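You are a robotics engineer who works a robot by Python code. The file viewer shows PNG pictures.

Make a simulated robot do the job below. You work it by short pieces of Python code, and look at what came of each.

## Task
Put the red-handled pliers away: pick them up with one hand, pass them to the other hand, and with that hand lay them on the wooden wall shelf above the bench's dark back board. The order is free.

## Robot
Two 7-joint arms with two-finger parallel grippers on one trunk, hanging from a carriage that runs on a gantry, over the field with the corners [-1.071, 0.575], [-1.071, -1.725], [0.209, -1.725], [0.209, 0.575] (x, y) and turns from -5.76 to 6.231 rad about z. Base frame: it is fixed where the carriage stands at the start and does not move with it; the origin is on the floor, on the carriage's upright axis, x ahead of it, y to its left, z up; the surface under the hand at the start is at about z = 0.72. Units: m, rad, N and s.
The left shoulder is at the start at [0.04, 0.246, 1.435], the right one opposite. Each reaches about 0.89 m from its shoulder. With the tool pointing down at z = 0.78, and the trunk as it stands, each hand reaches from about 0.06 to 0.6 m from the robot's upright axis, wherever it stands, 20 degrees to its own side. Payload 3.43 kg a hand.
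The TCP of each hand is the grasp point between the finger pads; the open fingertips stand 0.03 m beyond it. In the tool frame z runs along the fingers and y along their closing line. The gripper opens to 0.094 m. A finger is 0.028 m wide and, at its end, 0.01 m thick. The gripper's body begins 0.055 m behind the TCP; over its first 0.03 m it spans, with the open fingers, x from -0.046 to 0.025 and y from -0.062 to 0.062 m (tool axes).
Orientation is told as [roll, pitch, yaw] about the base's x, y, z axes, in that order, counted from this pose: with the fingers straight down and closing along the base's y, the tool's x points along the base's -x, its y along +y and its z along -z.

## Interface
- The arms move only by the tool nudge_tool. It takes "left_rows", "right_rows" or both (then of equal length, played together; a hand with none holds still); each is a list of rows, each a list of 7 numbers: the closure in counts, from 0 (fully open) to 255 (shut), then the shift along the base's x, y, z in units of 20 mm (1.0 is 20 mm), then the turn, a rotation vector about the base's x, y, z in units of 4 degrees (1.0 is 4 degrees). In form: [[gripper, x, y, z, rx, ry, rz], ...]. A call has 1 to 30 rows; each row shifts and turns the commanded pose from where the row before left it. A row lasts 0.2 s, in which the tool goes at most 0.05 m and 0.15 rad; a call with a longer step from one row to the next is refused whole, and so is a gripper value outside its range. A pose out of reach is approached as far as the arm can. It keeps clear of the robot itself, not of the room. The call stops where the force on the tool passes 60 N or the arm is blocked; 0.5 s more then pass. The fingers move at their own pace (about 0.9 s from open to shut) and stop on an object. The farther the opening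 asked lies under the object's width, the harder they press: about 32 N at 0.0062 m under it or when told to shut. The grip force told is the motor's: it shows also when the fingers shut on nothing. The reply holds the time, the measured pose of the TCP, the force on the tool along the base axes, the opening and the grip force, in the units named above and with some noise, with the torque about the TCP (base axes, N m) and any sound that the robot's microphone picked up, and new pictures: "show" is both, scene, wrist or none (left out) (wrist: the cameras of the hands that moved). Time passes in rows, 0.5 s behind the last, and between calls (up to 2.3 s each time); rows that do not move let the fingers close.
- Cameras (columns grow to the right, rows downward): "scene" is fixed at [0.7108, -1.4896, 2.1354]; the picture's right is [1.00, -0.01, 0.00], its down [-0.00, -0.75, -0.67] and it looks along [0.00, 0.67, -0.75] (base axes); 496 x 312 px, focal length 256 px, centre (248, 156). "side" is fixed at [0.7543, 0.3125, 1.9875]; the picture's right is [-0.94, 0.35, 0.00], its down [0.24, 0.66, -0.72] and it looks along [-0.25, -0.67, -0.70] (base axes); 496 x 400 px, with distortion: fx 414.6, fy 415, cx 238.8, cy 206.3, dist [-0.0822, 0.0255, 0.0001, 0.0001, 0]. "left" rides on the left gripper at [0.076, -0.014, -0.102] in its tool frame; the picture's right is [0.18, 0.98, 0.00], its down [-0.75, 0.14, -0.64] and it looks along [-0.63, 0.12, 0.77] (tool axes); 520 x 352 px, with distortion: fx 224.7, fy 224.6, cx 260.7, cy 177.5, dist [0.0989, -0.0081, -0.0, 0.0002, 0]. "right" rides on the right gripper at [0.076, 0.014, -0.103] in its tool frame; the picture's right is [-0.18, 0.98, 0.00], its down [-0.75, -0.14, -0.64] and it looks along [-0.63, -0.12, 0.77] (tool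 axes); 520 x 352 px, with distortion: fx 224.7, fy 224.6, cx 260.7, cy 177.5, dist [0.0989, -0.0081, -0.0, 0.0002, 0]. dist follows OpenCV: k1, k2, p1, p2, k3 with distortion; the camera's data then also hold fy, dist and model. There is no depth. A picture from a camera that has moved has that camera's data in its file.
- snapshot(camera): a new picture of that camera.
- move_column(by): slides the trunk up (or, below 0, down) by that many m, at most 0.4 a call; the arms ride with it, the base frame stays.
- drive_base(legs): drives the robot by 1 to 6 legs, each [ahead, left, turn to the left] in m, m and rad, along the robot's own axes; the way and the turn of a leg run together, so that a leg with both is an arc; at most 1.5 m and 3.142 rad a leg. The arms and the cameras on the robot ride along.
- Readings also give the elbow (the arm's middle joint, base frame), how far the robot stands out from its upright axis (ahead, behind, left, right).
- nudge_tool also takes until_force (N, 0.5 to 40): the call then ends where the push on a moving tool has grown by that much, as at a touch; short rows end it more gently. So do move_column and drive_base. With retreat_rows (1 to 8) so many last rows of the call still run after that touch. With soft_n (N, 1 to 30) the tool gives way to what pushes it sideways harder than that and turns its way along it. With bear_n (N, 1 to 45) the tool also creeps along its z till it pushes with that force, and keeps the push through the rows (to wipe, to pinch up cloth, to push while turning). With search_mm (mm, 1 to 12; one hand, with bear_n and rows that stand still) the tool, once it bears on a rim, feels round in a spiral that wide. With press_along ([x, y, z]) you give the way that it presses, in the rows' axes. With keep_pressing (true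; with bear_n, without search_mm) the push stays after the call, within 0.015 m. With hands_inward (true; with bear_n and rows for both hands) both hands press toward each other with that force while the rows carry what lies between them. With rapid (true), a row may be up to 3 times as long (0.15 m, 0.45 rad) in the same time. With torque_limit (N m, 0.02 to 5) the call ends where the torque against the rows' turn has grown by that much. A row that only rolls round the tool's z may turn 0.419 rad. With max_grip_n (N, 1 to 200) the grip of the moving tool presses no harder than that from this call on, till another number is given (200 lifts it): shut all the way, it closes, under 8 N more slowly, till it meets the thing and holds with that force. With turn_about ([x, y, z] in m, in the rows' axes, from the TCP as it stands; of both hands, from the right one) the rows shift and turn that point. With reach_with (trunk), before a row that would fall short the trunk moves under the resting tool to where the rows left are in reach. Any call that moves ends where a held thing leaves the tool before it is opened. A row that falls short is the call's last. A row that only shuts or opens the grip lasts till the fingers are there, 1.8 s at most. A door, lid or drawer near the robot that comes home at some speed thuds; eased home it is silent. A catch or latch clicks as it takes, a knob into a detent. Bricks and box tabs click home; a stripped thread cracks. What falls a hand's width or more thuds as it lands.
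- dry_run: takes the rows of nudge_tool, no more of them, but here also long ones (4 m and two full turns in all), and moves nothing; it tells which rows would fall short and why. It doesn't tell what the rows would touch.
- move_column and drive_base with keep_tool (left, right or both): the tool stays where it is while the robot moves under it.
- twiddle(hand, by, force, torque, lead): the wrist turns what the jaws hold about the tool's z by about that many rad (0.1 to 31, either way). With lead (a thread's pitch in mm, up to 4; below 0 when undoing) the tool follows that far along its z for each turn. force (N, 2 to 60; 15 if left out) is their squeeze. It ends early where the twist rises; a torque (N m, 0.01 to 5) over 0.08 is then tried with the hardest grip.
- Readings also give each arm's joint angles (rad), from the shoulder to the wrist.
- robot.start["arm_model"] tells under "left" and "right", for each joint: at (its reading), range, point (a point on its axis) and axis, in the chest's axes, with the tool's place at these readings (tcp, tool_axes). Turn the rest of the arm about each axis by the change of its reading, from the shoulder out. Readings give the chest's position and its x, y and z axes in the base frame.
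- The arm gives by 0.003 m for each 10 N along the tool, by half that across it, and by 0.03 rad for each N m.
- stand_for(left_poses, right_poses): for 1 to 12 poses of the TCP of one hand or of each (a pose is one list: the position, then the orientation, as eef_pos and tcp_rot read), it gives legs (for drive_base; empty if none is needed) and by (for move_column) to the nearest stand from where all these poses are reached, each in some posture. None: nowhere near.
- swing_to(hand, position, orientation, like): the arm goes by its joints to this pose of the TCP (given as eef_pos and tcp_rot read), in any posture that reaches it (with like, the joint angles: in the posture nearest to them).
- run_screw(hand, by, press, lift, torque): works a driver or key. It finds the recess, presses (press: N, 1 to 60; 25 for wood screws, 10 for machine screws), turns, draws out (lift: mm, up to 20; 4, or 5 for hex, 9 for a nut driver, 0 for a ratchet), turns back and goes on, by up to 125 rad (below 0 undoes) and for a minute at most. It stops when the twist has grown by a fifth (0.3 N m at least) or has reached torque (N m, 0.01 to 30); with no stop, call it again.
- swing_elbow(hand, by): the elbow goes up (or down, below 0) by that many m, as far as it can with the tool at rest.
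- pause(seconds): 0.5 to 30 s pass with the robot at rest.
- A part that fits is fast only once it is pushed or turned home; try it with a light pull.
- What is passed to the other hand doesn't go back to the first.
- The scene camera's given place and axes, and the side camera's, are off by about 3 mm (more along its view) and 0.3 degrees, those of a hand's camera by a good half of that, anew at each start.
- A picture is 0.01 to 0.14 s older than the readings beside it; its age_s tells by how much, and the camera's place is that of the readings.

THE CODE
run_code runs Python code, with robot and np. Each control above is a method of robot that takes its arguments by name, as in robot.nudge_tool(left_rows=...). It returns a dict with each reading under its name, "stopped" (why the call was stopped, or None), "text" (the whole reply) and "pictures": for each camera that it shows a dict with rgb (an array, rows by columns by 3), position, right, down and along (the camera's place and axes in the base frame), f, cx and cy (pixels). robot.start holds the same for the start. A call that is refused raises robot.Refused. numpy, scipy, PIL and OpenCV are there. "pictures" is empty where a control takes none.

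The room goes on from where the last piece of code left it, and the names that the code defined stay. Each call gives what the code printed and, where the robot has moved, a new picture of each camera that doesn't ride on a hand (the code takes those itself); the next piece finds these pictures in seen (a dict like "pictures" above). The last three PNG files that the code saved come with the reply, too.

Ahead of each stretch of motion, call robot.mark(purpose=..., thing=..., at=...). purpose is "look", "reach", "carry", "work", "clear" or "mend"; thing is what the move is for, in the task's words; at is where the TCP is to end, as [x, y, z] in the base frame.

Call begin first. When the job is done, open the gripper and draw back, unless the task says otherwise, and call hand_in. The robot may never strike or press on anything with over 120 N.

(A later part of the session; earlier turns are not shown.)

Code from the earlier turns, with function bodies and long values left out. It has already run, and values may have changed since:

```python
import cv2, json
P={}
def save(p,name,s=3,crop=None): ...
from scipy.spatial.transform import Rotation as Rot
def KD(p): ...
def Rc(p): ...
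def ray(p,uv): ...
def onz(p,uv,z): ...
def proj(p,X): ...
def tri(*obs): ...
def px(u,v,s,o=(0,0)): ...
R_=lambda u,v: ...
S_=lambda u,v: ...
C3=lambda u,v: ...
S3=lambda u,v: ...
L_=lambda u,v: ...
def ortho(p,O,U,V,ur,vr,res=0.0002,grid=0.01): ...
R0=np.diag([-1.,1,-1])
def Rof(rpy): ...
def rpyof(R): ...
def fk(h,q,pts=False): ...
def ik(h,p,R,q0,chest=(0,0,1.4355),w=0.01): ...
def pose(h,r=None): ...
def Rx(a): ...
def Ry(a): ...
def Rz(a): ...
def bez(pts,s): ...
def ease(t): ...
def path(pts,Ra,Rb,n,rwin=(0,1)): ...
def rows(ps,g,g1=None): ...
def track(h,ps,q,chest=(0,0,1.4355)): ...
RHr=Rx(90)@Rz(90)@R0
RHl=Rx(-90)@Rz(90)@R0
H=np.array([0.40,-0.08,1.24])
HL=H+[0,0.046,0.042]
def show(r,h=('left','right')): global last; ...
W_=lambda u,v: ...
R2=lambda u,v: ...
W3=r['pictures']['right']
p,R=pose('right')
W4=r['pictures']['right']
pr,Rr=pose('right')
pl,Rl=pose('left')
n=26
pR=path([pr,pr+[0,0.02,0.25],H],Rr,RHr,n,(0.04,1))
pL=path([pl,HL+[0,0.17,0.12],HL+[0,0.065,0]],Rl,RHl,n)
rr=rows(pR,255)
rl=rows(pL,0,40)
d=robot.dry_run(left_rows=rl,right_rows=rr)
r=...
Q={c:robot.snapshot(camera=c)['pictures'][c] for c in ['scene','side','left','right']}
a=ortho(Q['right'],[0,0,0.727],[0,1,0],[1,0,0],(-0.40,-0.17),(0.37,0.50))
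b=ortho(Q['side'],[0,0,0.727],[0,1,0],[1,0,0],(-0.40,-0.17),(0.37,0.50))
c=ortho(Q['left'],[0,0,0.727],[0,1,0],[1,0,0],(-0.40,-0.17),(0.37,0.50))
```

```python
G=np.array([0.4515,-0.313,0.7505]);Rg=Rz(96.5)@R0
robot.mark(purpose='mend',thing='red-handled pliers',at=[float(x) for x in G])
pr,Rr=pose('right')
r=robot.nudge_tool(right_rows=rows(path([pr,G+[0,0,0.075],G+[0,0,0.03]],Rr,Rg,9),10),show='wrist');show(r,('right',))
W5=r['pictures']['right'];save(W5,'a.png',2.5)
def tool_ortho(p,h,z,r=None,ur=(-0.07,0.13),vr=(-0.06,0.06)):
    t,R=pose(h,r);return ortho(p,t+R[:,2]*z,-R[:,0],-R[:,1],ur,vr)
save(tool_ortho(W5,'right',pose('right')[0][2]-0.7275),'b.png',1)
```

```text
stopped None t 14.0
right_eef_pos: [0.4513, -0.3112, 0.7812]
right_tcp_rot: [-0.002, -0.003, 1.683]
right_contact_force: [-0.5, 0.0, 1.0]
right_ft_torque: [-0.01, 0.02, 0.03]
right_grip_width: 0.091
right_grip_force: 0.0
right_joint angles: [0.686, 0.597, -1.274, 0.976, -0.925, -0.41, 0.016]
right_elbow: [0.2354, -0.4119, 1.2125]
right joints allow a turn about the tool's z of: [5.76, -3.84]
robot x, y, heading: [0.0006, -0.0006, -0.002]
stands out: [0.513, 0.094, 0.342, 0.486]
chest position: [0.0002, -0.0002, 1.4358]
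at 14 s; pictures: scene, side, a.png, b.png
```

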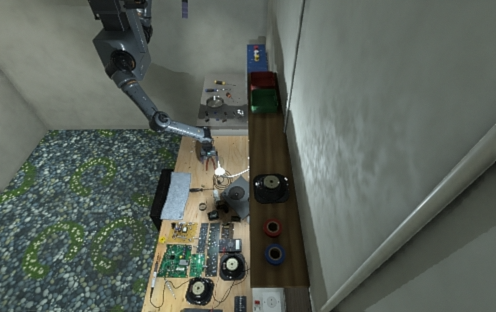

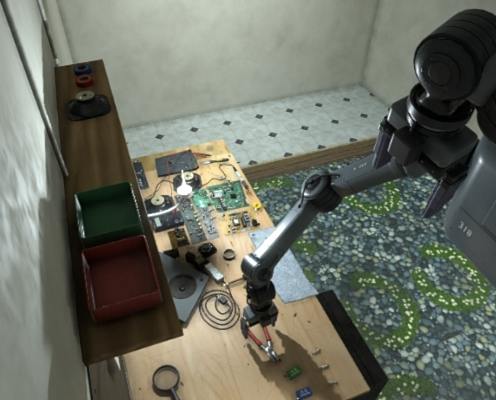

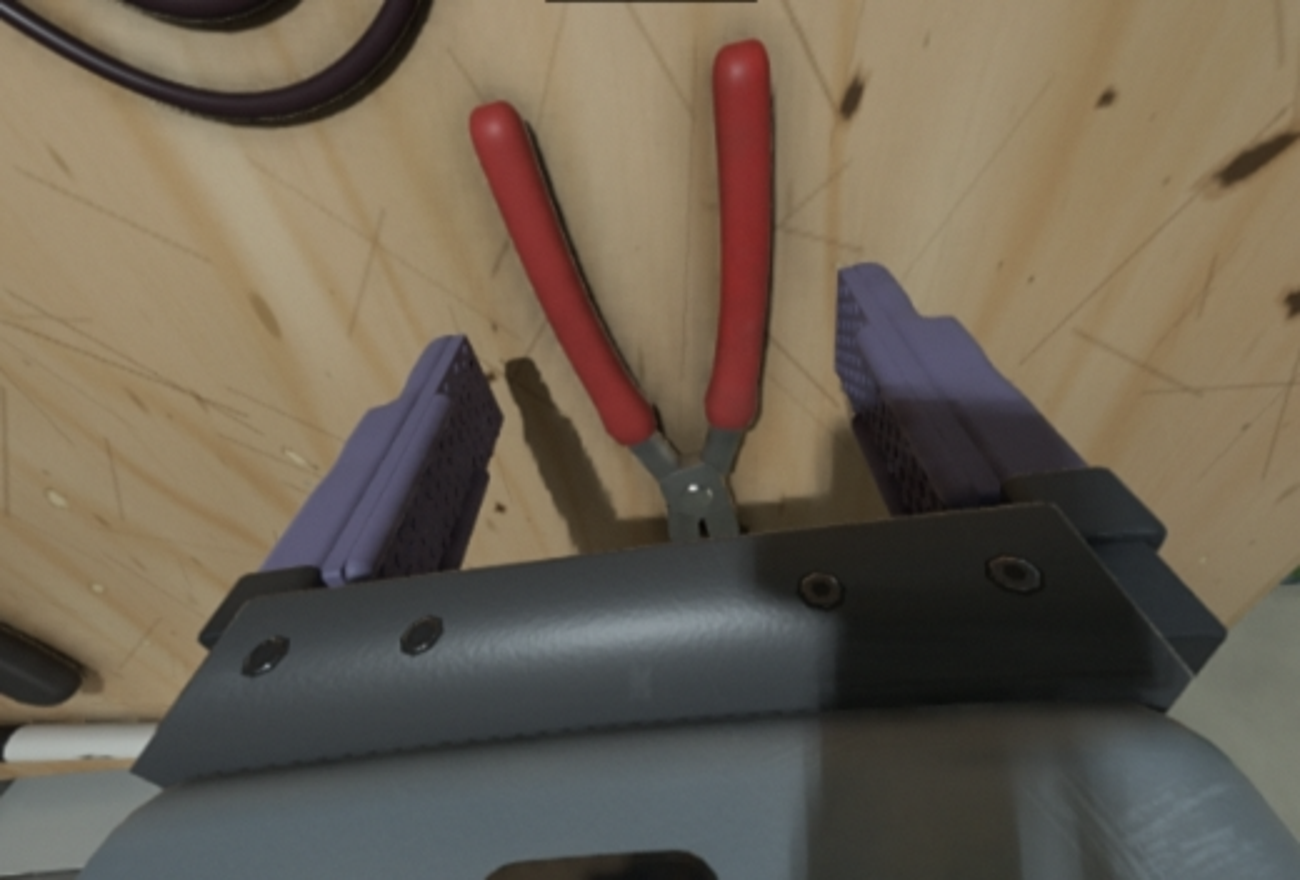

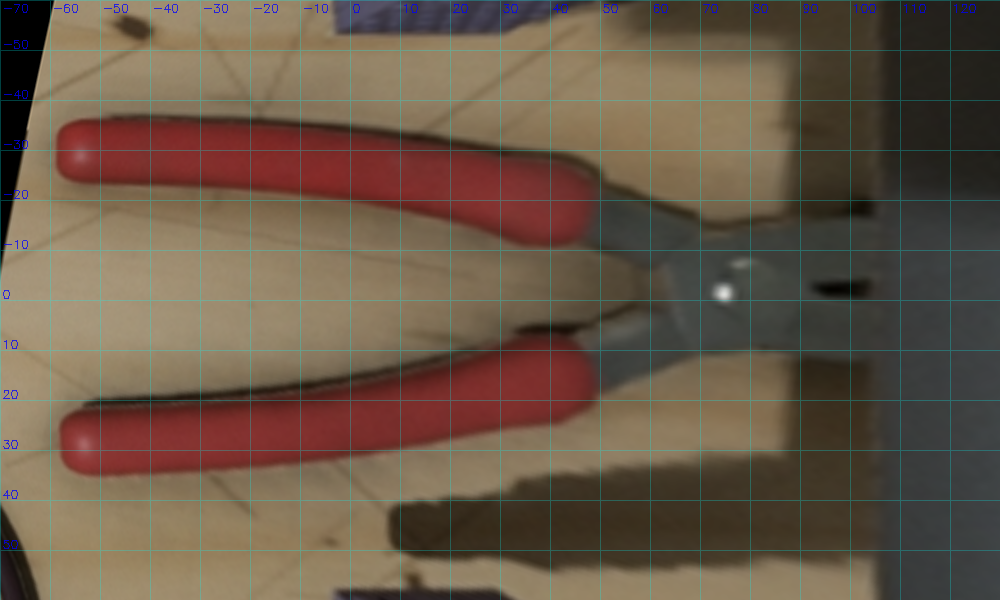

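```python
r=robot.nudge_tool(right_rows=[[20,-0.05/7,0.05/7,-0.0305/7/0.02,0,0,0]]*7,until_force=3);show(r,('right',))
if r['stopped'] is None:
    r=robot.nudge_tool(right_rows=[[g,0,0,0,0,0,0] for g in (60,80,95,110,255,255)],show='wrist');show(r,('right',))
    W6=r['pictures']['right'];save(W6,'a.png',2.5);save(tool_ortho(W6,'right',0.023),'b.png',1);r6=r
```

```text
stopped None t 15.8
right_eef_pos: [0.4499, -0.311, 0.7499]
right_tcp_rot: [0.0, -0.003, 1.683]
right_contact_force: [-0.8, -0.8, 0.1]
right_ft_torque: [0.01, -0.01, 0.0]
right_grip_width: 0.0868
right_grip_force: 0.0
right_joint angles: [0.675, 0.515, -1.299, 0.812, -0.852, -0.36, -0.065]
right_elbow: [0.2407, -0.3857, 1.1984]
right joints allow a turn about the tool's z of: [6.283, -3.84]
robot x, y, heading: [0.0006, -0.0006, -0.002]
stands out: [0.51, 0.094, 0.342, 0.458]
chest position: [0.0003, -0.0001, 1.4358]
stopped None t 18.5
right_eef_pos: [0.4508, -0.3136, 0.75]
right_tcp_rot: [0.0, -0.003, 1.685]
right_contact_force: [-0.4, 1.1, 0.0]
right_mean force: [0.03, -0.07, 0.31]
right_ft_torque: [0.01, -0.03, 0.0]
right_grip_width: 0.0539
right_grip_force: 30.5
right_joint angles: [0.675, 0.515, -1.299, 0.81, -0.852, -0.358, -0.065]
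right_elbow: [0.2427, -0.3888, 1.2004]
right joints allow a turn about the tool's z of: [6.283, -3.84]
robot x, y, heading: [0.0006, -0.0006, -0.002]
stands out: [0.501, 0.094, 0.342, 0.458]
chest position: [0.0003, -0.0001, 1.4358]
at 19 s; pictures: scene, side, a.png, b.png
```

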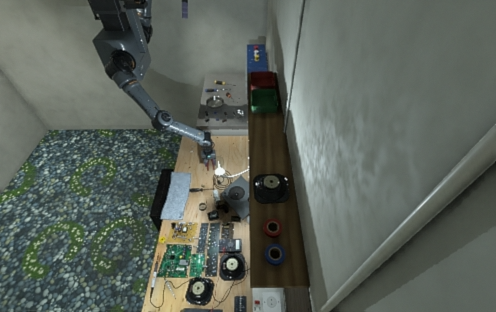

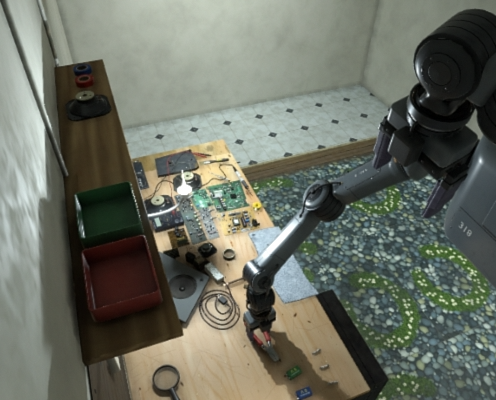

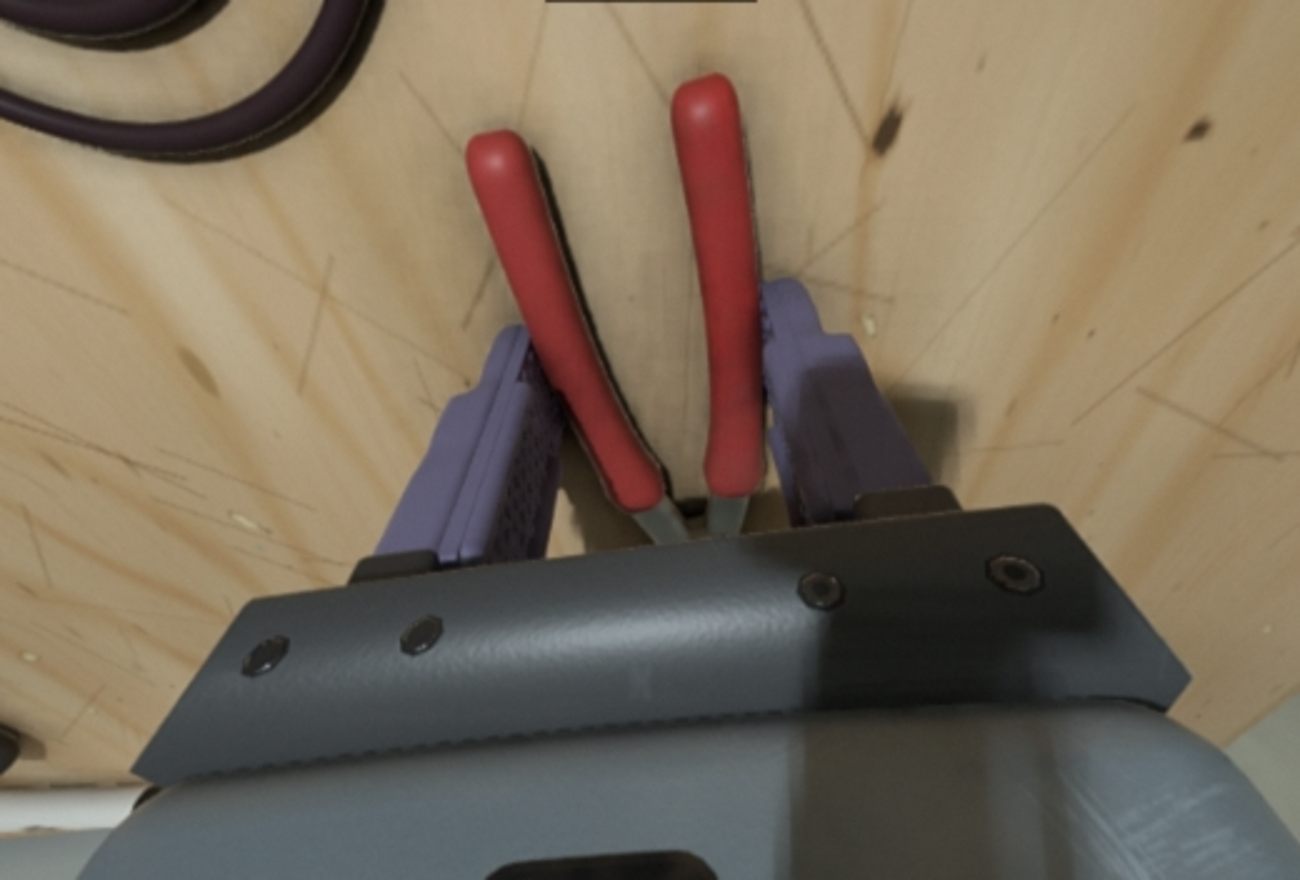

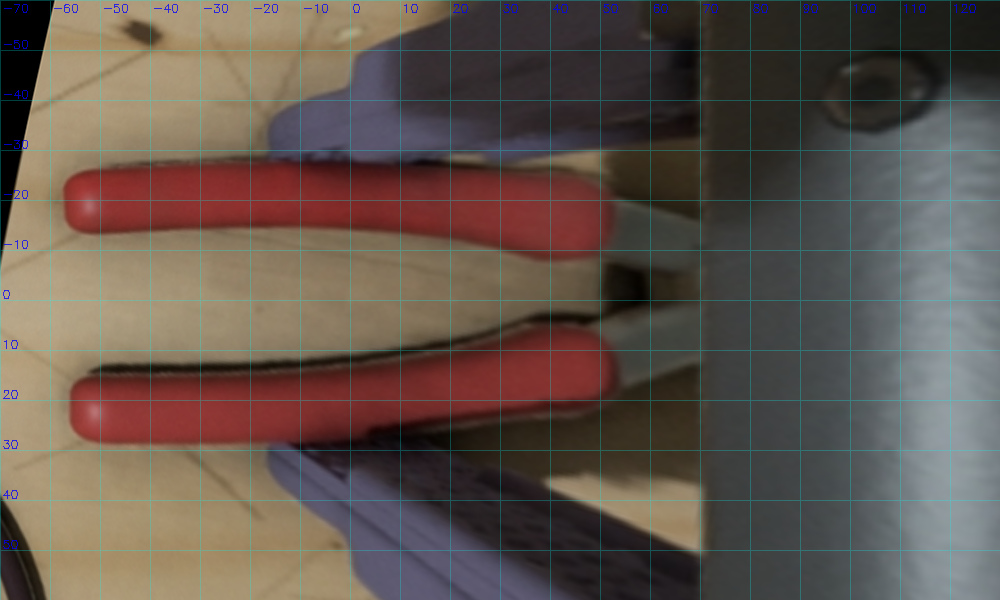

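```python
p,R=pose('right')
r=robot.nudge_tool(right_rows=rows(path([p,p+[0,0,0.02]],R,R,3),255),show='wrist');show(r,('right',))
W7=r['pictures']['right']
r=robot.pause(seconds=2.0);show(r,('right',))
W8=robot.snapshot(camera='right')['pictures']['right']
def red(p):
    a=p['rgb'].astype(float);m=(a[...,0]>1.8*a[...,1])&(a[...,0]>40)
    n,l,st,c=cv2.connectedComponentsWithStats(m.astype(np.uint8))
    return [(st[i].tolist(),c[i].round(2).tolist()) for i in range(1,n) if st[i,4]>500]
for w in(W6,W7,W8):print(red(w))
for w in(W3,W4):print('old',red(w))
save(W8,'a.png',2.5)
```

```text
stopped None t 19.6
right_eef_pos: [0.4508, -0.3111, 0.7714]
right_tcp_rot: [0.0, -0.001, 1.685]
right_contact_force: [0.5, -0.4, -1.3]
right_ft_torque: [-0.03, 0.0, 0.01]
right_grip_width: 0.0539
right_grip_force: 30.4
right_joint angles: [0.681, 0.572, -1.278, 0.932, -0.904, -0.403, -0.01]
right_elbow: [0.2367, -0.4043, 1.2084]
right joints allow a turn about the tool's z of: [5.76, -3.84]
robot x, y, heading: [0.0006, -0.0006, -0.002]
stands out: [0.501, 0.094, 0.342, 0.478]
chest position: [0.0002, 0.0, 1.4358]
stopped None t 21.6
right_eef_pos: [0.4511, -0.3114, 0.7715]
right_tcp_rot: [0.0, -0.001, 1.685]
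right_contact_force: [0.0, -0.3, -2.5]
right_mean force: [0.03, -0.09, -2.02]
right_ft_torque: [-0.01, 0.02, 0.04]
right_grip_width: 0.0539
right_grip_force: 30.2
right_joint angles: [0.681, 0.572, -1.278, 0.93, -0.904, -0.401, -0.01]
right_elbow: [0.2367, -0.4043, 1.2084]
robot x, y, heading: [0.0006, -0.0006, -0.002]
stands out: [0.501, 0.094, 0.342, 0.478]
chest position: [0.0002, 0.0, 1.4358]
[([269, 30, 37, 169, 3808], [289.26, 110.82]), ([187, 52, 78, 153, 3423], [222.18, 125.57])]
[([269, 30, 36, 169, 3812], [289.21, 110.7]), ([187, 52, 78, 153, 3469], [222.37, 125.75])]
[([269, 30, 36, 169, 3811], [289.23, 110.75]), ([187, 52, 78, 153, 3462], [222.31, 125.69])]
old [([275, 62, 31, 148, 3056], [291.71, 132.56]), ([198, 79, 68, 135, 2593], [229.01, 142.08])]
old [([275, 62, 30, 148, 3030], [291.57, 132.69]), ([199, 79, 67, 135, 2602], [229.04, 142.28])]
at 22 s; pictures: scene, side, a.png
```

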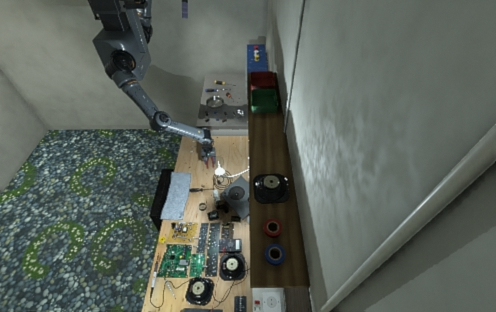

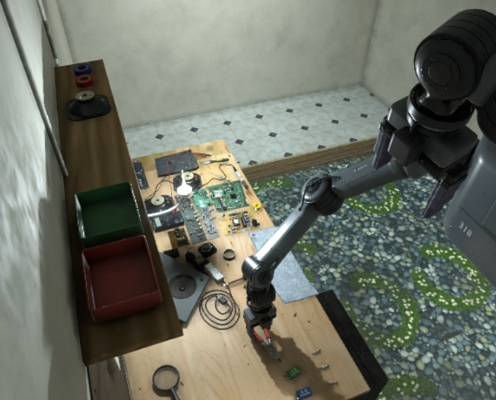

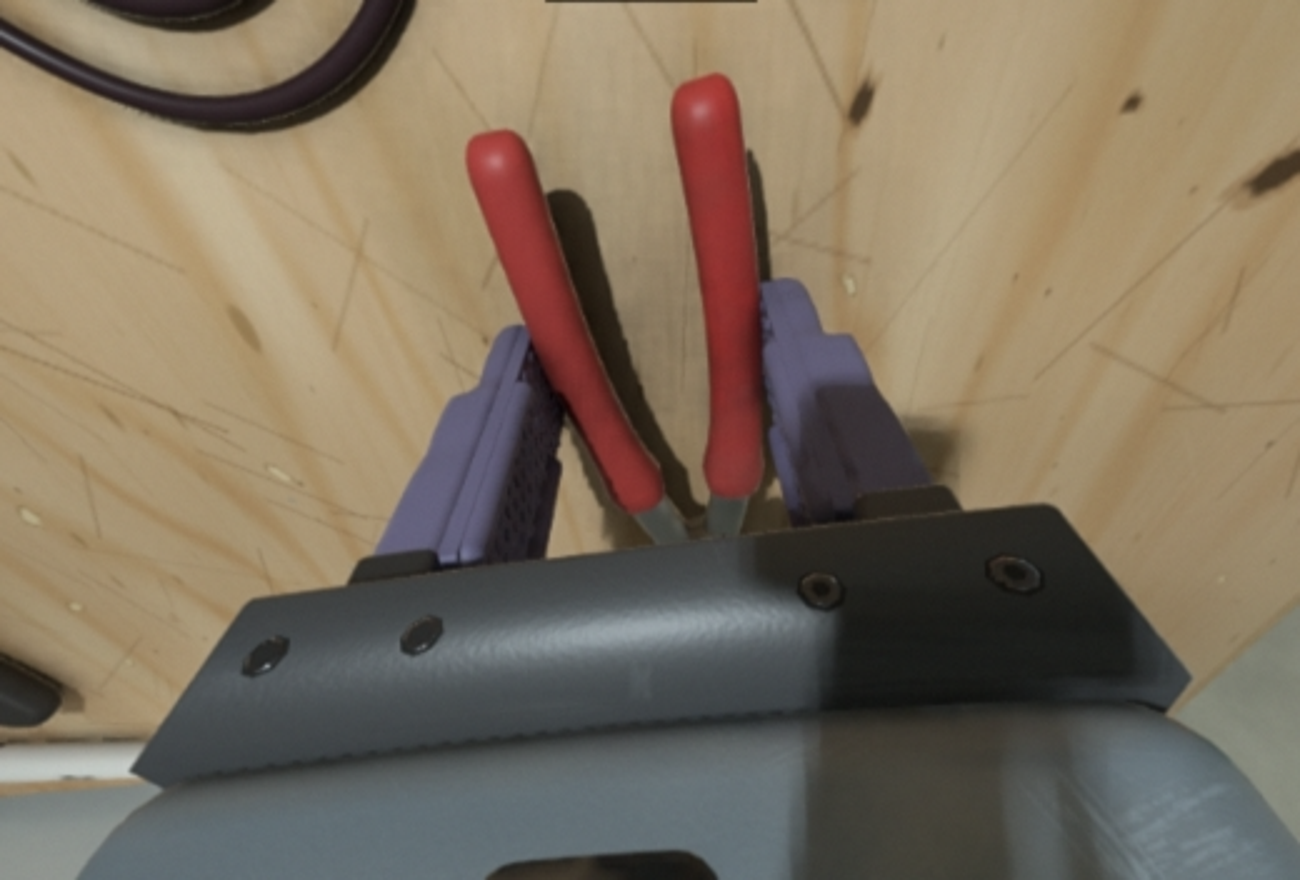

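```python
pr,Rr=pose('right');pl,Rl=pose('left')
H=np.array([0.43,-0.13,1.24]);HL=H+[-0.001,0.046,0.039]
n=26
pR=path([pr,pr+[0,0.02,0.25],H],Rr,RHr,n,(0.08,1))
pL=path([pl,HL+[0,0.18,0.10],HL+[0,0.055,0]],Rl,RHl,n)
rr=rows(pR,255);rl=rows(pL,11,45)
d=robot.dry_run(left_rows=rl,right_rows=rr);print(d['text'])
if 'every row is in reach' in d['text']:
    robot.mark(purpose='carry',thing='red-handled pliers',at=[float(x) for x in H])
    r=robot.nudge_tool(left_rows=rl,right_rows=rr,show='wrist');show(r)
    WL=r['pictures']['left'];WR=r['pictures']['right'];save(WL,'a.png',2.5);save(WR,'b.png',2.5);print(red(WR))
```

```text
every row is in reach
stopped None t 27.0
left_eef_pos: [0.4297, -0.028, 1.2792]
left_tcp_rot: [-0.498, 1.57, 1.068]
left_contact_force: [-0.5, 0.4, -0.3]
left_ft_torque: [0.01, 0.02, 0.01]
left_grip_width: 0.0779
left_grip_force: 0.1
left_joint angles: [1.555, 0.784, -2.068, 2.002, 0.372, 0.393, -1.805]
left_elbow: [0.2989, 0.466, 1.4194]
right_eef_pos: [0.4283, -0.1306, 1.2392]
right_tcp_rot: [-0.027, -1.567, 1.596]
right_contact_force: [0.2, 0.2, -2.4]
right_ft_torque: [-0.05, 0.02, -0.02]
right_grip_width: 0.054
right_grip_force: 30.6
right_joint angles: [0.349, 0.908, -0.44, 1.922, -0.827, 0.707, 0.766]
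right_elbow: [0.1415, -0.5064, 1.2419]
left joints allow a turn about the tool's z of: [1.222, -5.061]
right joints allow a turn about the tool's z of: [2.443, -4.014]
robot x, y, heading: [0.0006, -0.0006, -0.002]
stands out: [0.484, 0.094, 0.544, 0.59]
chest position: [-0.0005, -0.0007, 1.4351]
[([267, 30, 37, 168, 3555], [287.97, 106.11]), ([187, 53, 77, 151, 3220], [222.12, 123.78])]
at 27 s; pictures: scene, side, a.png, b.png
```

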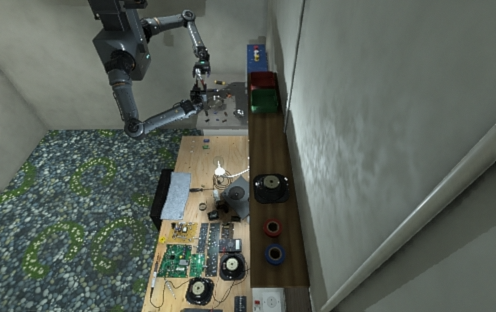

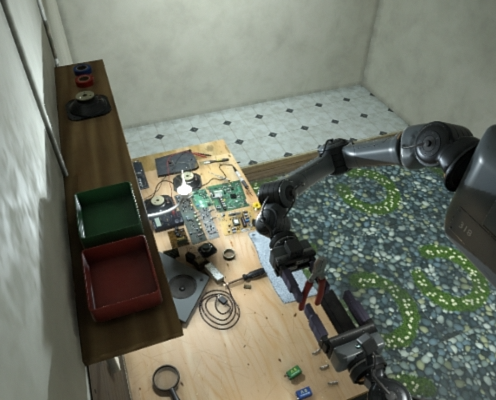

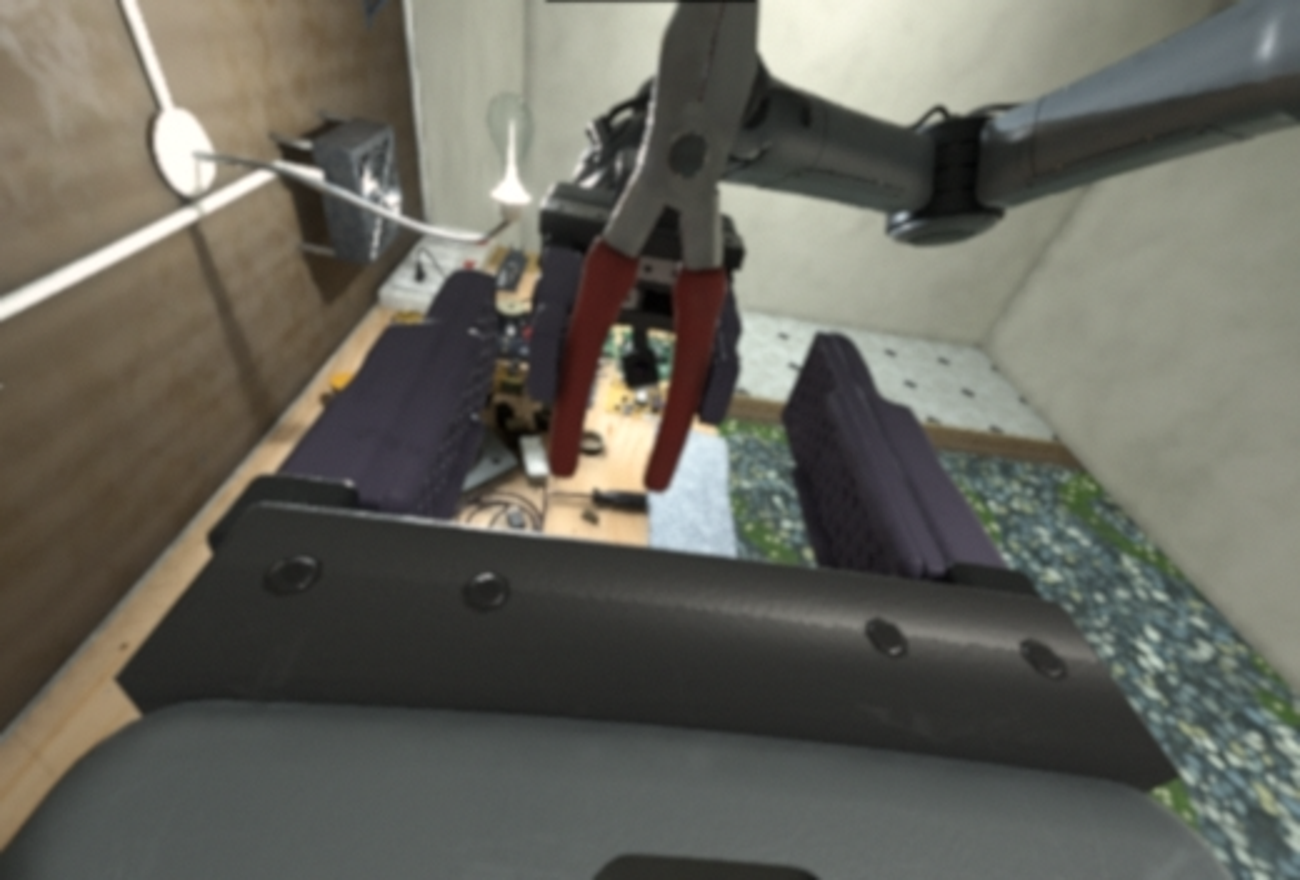

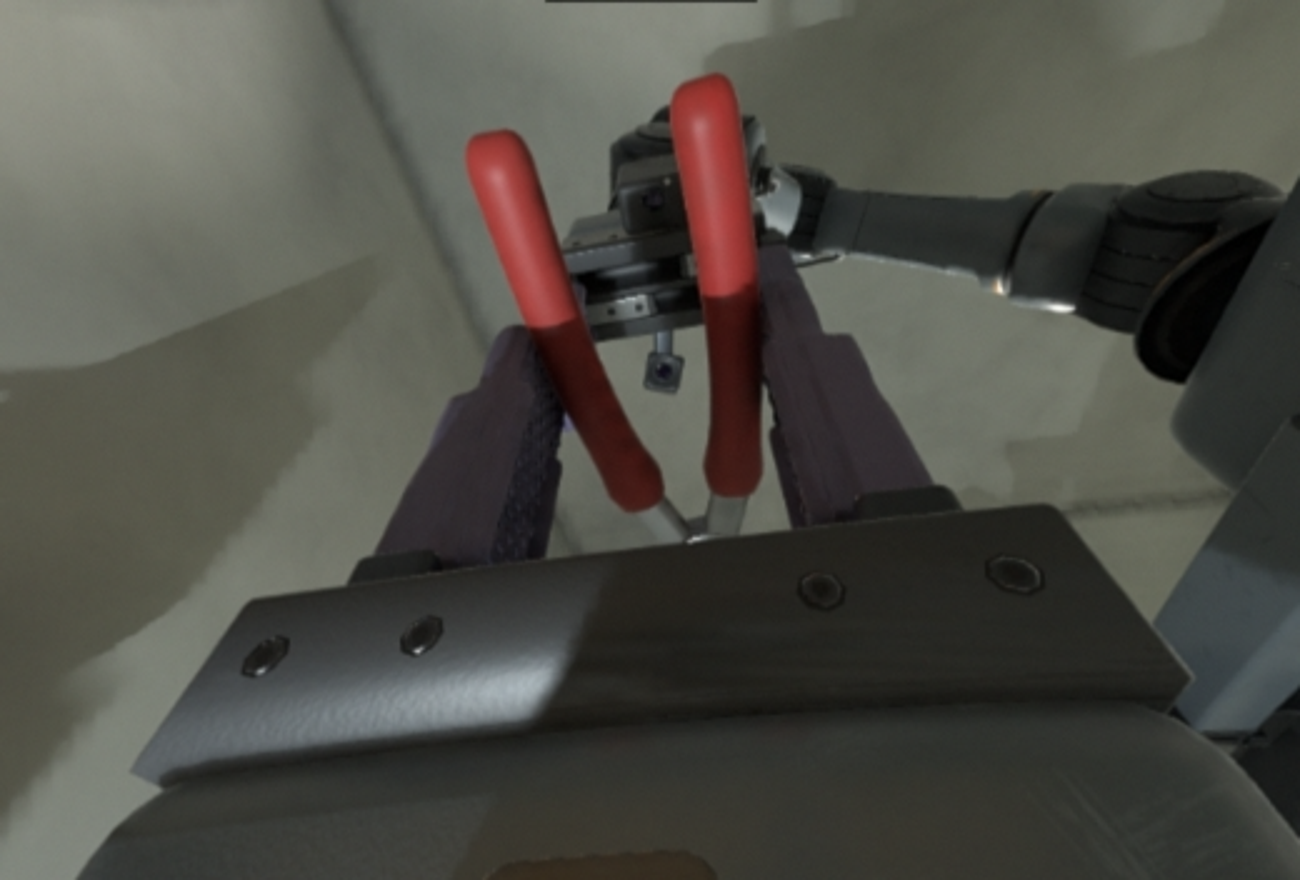

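```python
def avgpose(n=8):
    ps={'left':[],'right':[]};Rs={'left':[],'right':[]}
    for i in range(n):
        r=robot.snapshot(camera='scene')
        for h in ps:
            if h+'_eef_pos' in r: a,b=pose(h,r);ps[h].append(a);Rs[h].append(b)
    if not ps['left']: return None
    return {h:(np.mean(ps[h],0),Rot.from_matrix(np.array(Rs[h])).mean().as_matrix(),np.std(ps[h],0)) for h in ps}
print(avgpose())
SS=robot.snapshot(camera='side')['pictures']['side']
a=ortho(WL,[0,-0.108,0],[0,0,1],[1,0,0],(1.17,1.38),(0.38,0.48))
b=ortho(WR,[0,-0.108,0],[0,0,1],[1,0,0],(1.17,1.38),(0.38,0.48))
save(np.vstack([a,b]),'a.png',1);save(SS,'b.png',8,(260,230,390,360))
l=lambda u,v:(WL,px(u,v,2.5));q=lambda u,v:(WR,px(u,v,2.5))
print(tri(l(563,468),q(497,155)),tri(l(657,482),q(703,100)))
print(tri(l(617,256),q(640,497)),tri(l(703,273),q(732,483)))
```

```text
None
(array([ 0.4516, -0.1026,  1.187 ]), [0.0004, 0.0004]) (array([ 0.4093, -0.1052,  1.1843]), [0.0009, 0.0009])
(array([ 0.441 , -0.113 ,  1.2794]), [0.0013, 0.0013]) (array([ 0.4121, -0.1139,  1.2782]), [0.0002, 0.0002])
at 27 s; pictures: a.png, b.png
```

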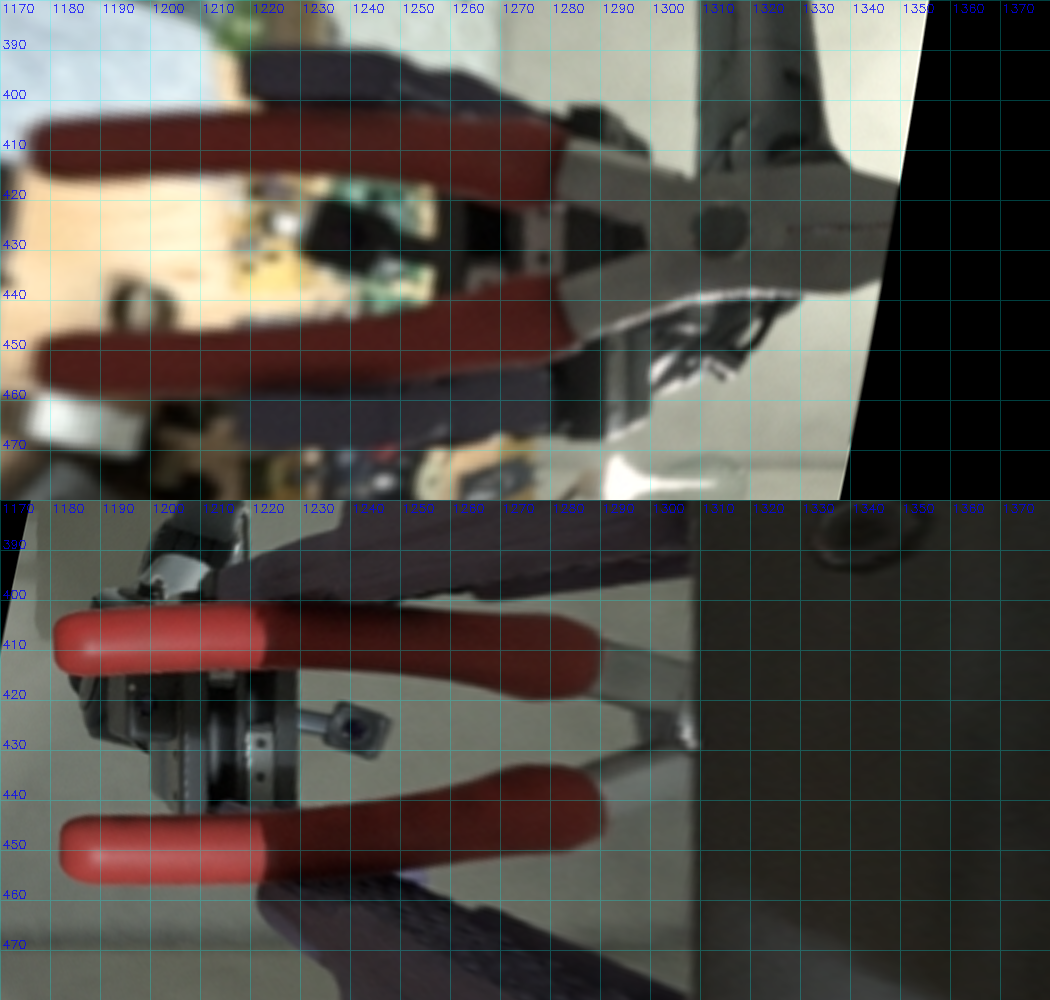

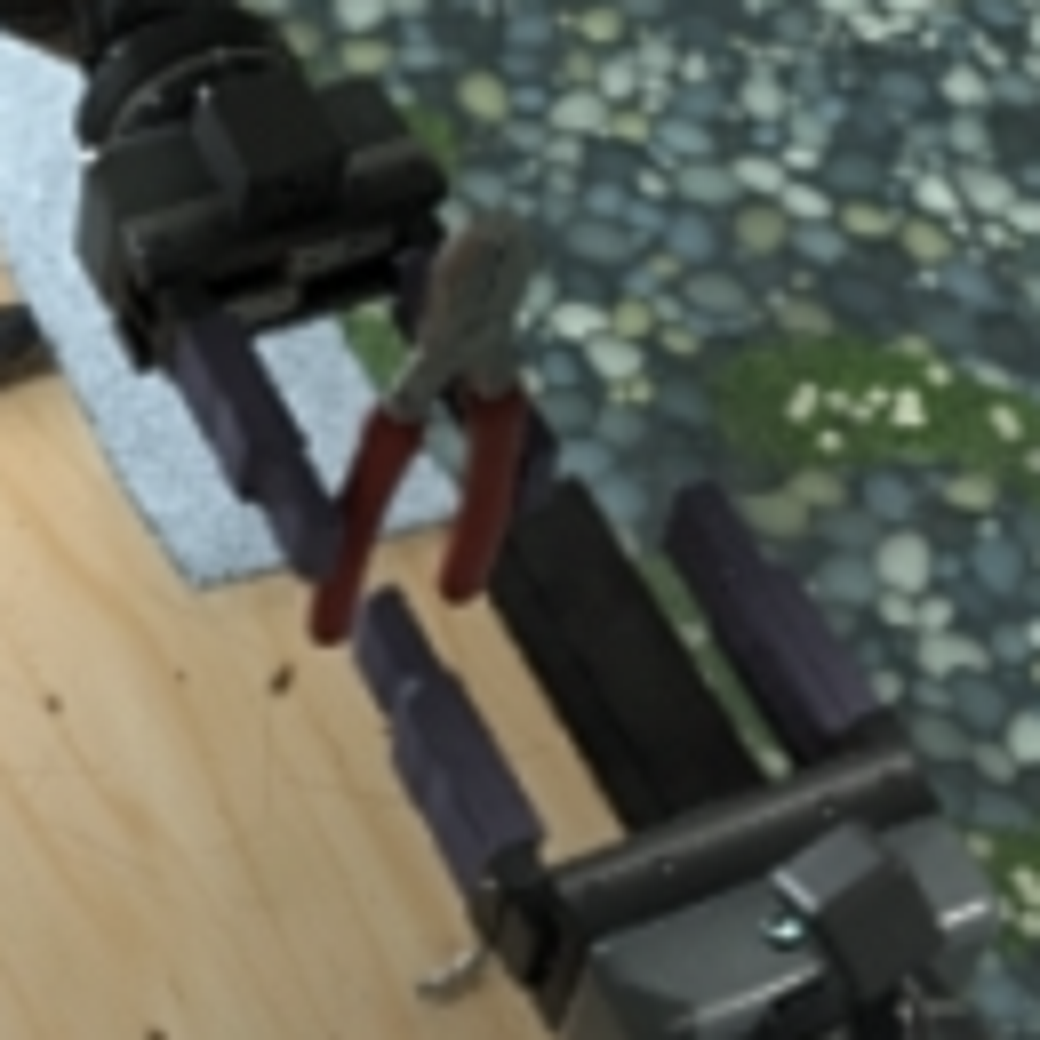

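```python
pl,Rl=pose('left')
T=pl+[-0.002,-0.059,-0.002]
robot.mark(purpose='reach',thing='red-handled pliers',at=[float(x) for x in T])
r=robot.nudge_tool(left_rows=rows(path([pl,T],Rl,Ry(-2)@Rl,8),45,65),until_force=5,show='wrist');show(r)
WL2=r['pictures']['left'];WR2=robot.snapshot(camera='right')['pictures']['right']
save(WL2,'a.png',2.5);save(WR2,'b.png',2.5);save(robot.snapshot(camera='side')['pictures']['side'],'c.png',8,(260,230,390,360))
```

```text
stopped None t 30.1
left_eef_pos: [0.4284, -0.0882, 1.2768]
left_tcp_rot: [-1.531, 1.533, 0.038]
left_contact_force: [0.1, 0.0, 0.7]
left_ft_torque: [0.0, 0.04, -0.02]
left_grip_width: 0.0692
left_grip_force: 0.2
left_joint angles: [1.527, 0.623, -2.039, 1.946, 0.387, 0.284, -1.824]
left_elbow: [0.3325, 0.424, 1.4085]
right_eef_pos: [0.4282, -0.1307, 1.239]
right_tcp_rot: [0.005, -1.565, 1.567]
right_contact_force: [-0.9, 0.3, -2.5]
right_ft_torque: [-0.03, 0.03, 0.03]
right_grip_width: 0.054
right_grip_force: 30.5
right_joint angles: [0.349, 0.909, -0.44, 1.922, -0.827, 0.705, 0.766]
right_elbow: [0.142, -0.5039, 1.2387]
left joints allow a turn about the tool's z of: [1.396, -5.236]
robot x, y, heading: [0.0006, -0.0006, -0.002]
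stands out: [0.484, 0.094, 0.498, 0.59]
chest position: [-0.0005, -0.0008, 1.4349]
at 30 s; pictures: scene, side, a.png, b.png, c.png
```

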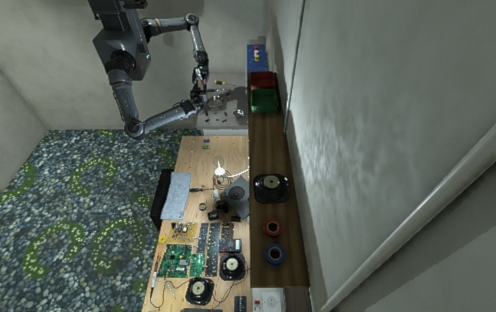

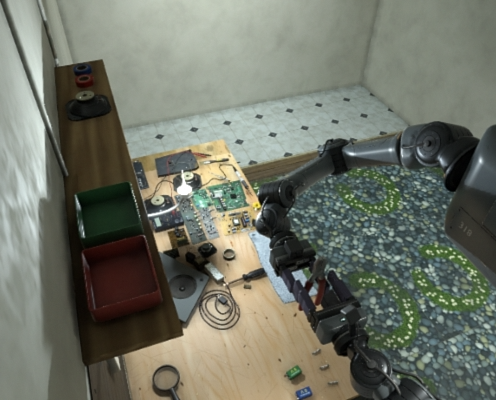

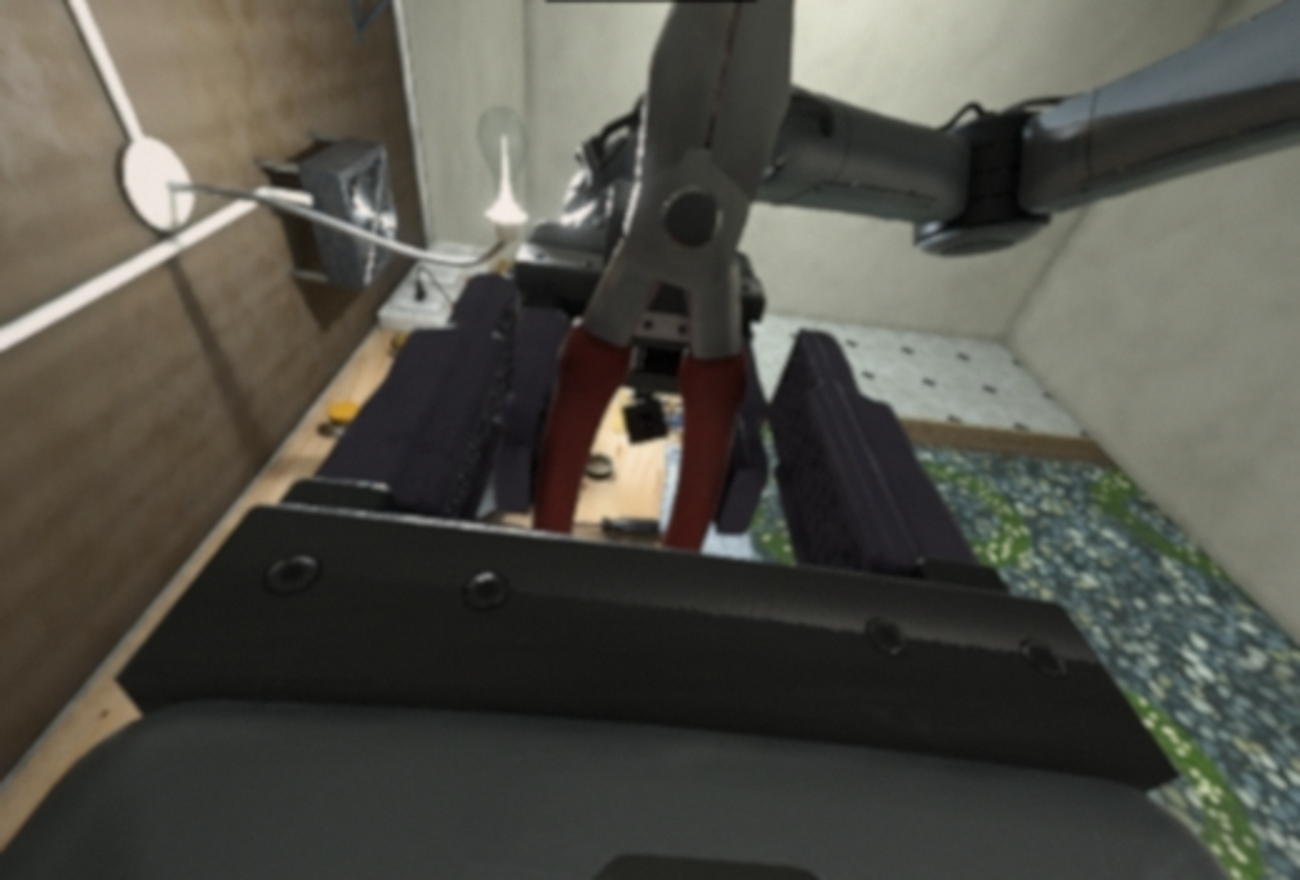

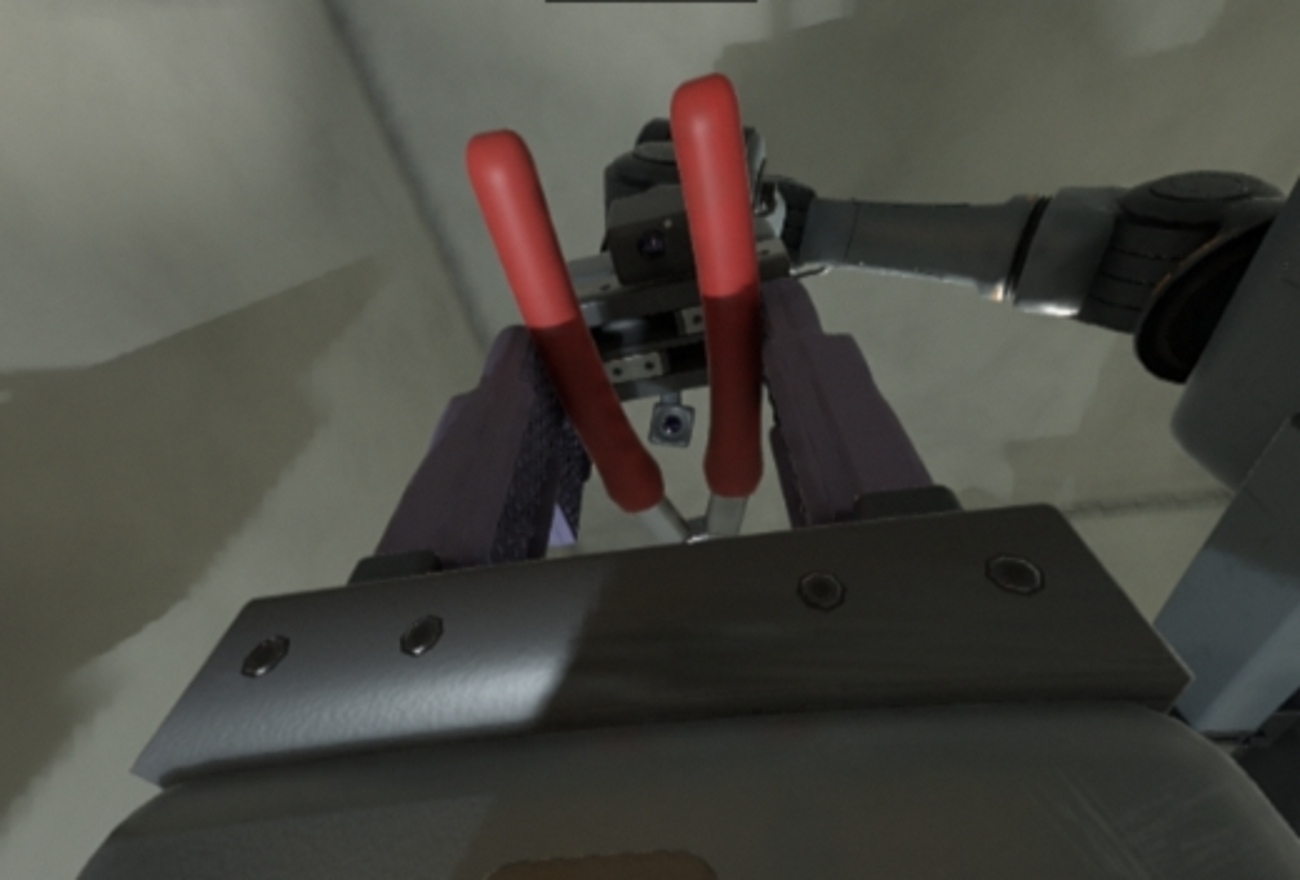

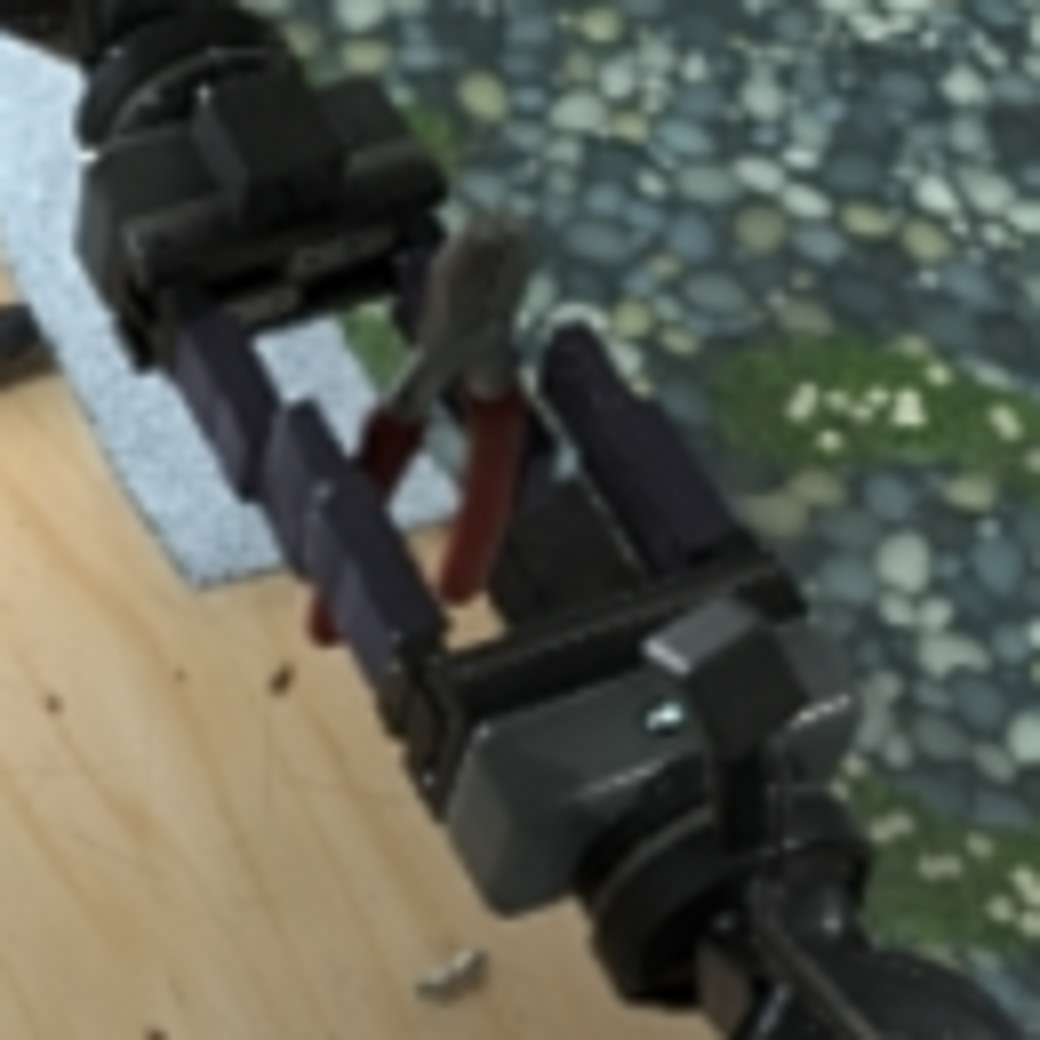

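```python
print('rivet',tri((WL,px(687,155,2.5)),(WL2,px(692,217,2.5))))
r=robot.nudge_tool(left_rows=[[100,-0.03,0,0,0,0,0],[118,0,0,0,0,0,0],[255,0,0,0,0,0,0],[255,0,0,0,0,0,0]],show='wrist');show(r)
WL3=r['pictures']['left'];WR3=robot.snapshot(camera='right')['pictures']['right'];rH=r
save(WL3,'a.png',2.5);save(WR3,'b.png',2.5);save(robot.snapshot(camera='side')['pictures']['side'],'c.png',8,(260,230,390,360))
```

```text
rivet (array([ 0.4271, -0.0982,  1.3162]), [0.0, 0.0])
stopped None t 31.9
left_eef_pos: [0.4273, -0.0868, 1.2772]
left_tcp_rot: [-1.519, 1.535, 0.049]
left_contact_force: [-1.3, -0.4, -0.6]
left_mean force: [-0.8, -0.07, -0.08]
left_ft_torque: [-0.02, 0.0, -0.01]
left_grip_width: 0.048
left_grip_force: 31.9
left_joint angles: [1.527, 0.625, -2.037, 1.948, 0.386, 0.283, -1.824]
left_elbow: [0.3299, 0.4218, 1.4107]
right_eef_pos: [0.4283, -0.1307, 1.239]
right_tcp_rot: [0.22, -1.565, 1.351]
right_contact_force: [0.5, -0.5, -2.1]
right_mean force: [0.75, -0.13, -2.24]
right_ft_torque: [-0.03, 0.03, 0.01]
right_grip_width: 0.054
right_grip_force: 30.3
right_joint angles: [0.347, 0.908, -0.438, 1.922, -0.827, 0.705, 0.768]
right_elbow: [0.142, -0.5039, 1.2387]
left joints allow a turn about the tool's z of: [1.396, -5.236]
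robot x, y, heading: [0.0006, -0.0006, -0.002]
stands out: [0.484, 0.094, 0.499, 0.59]
chest position: [-0.0005, -0.0008, 1.4349]
at 32 s; pictures: scene, side, a.png, b.png, c.png
```

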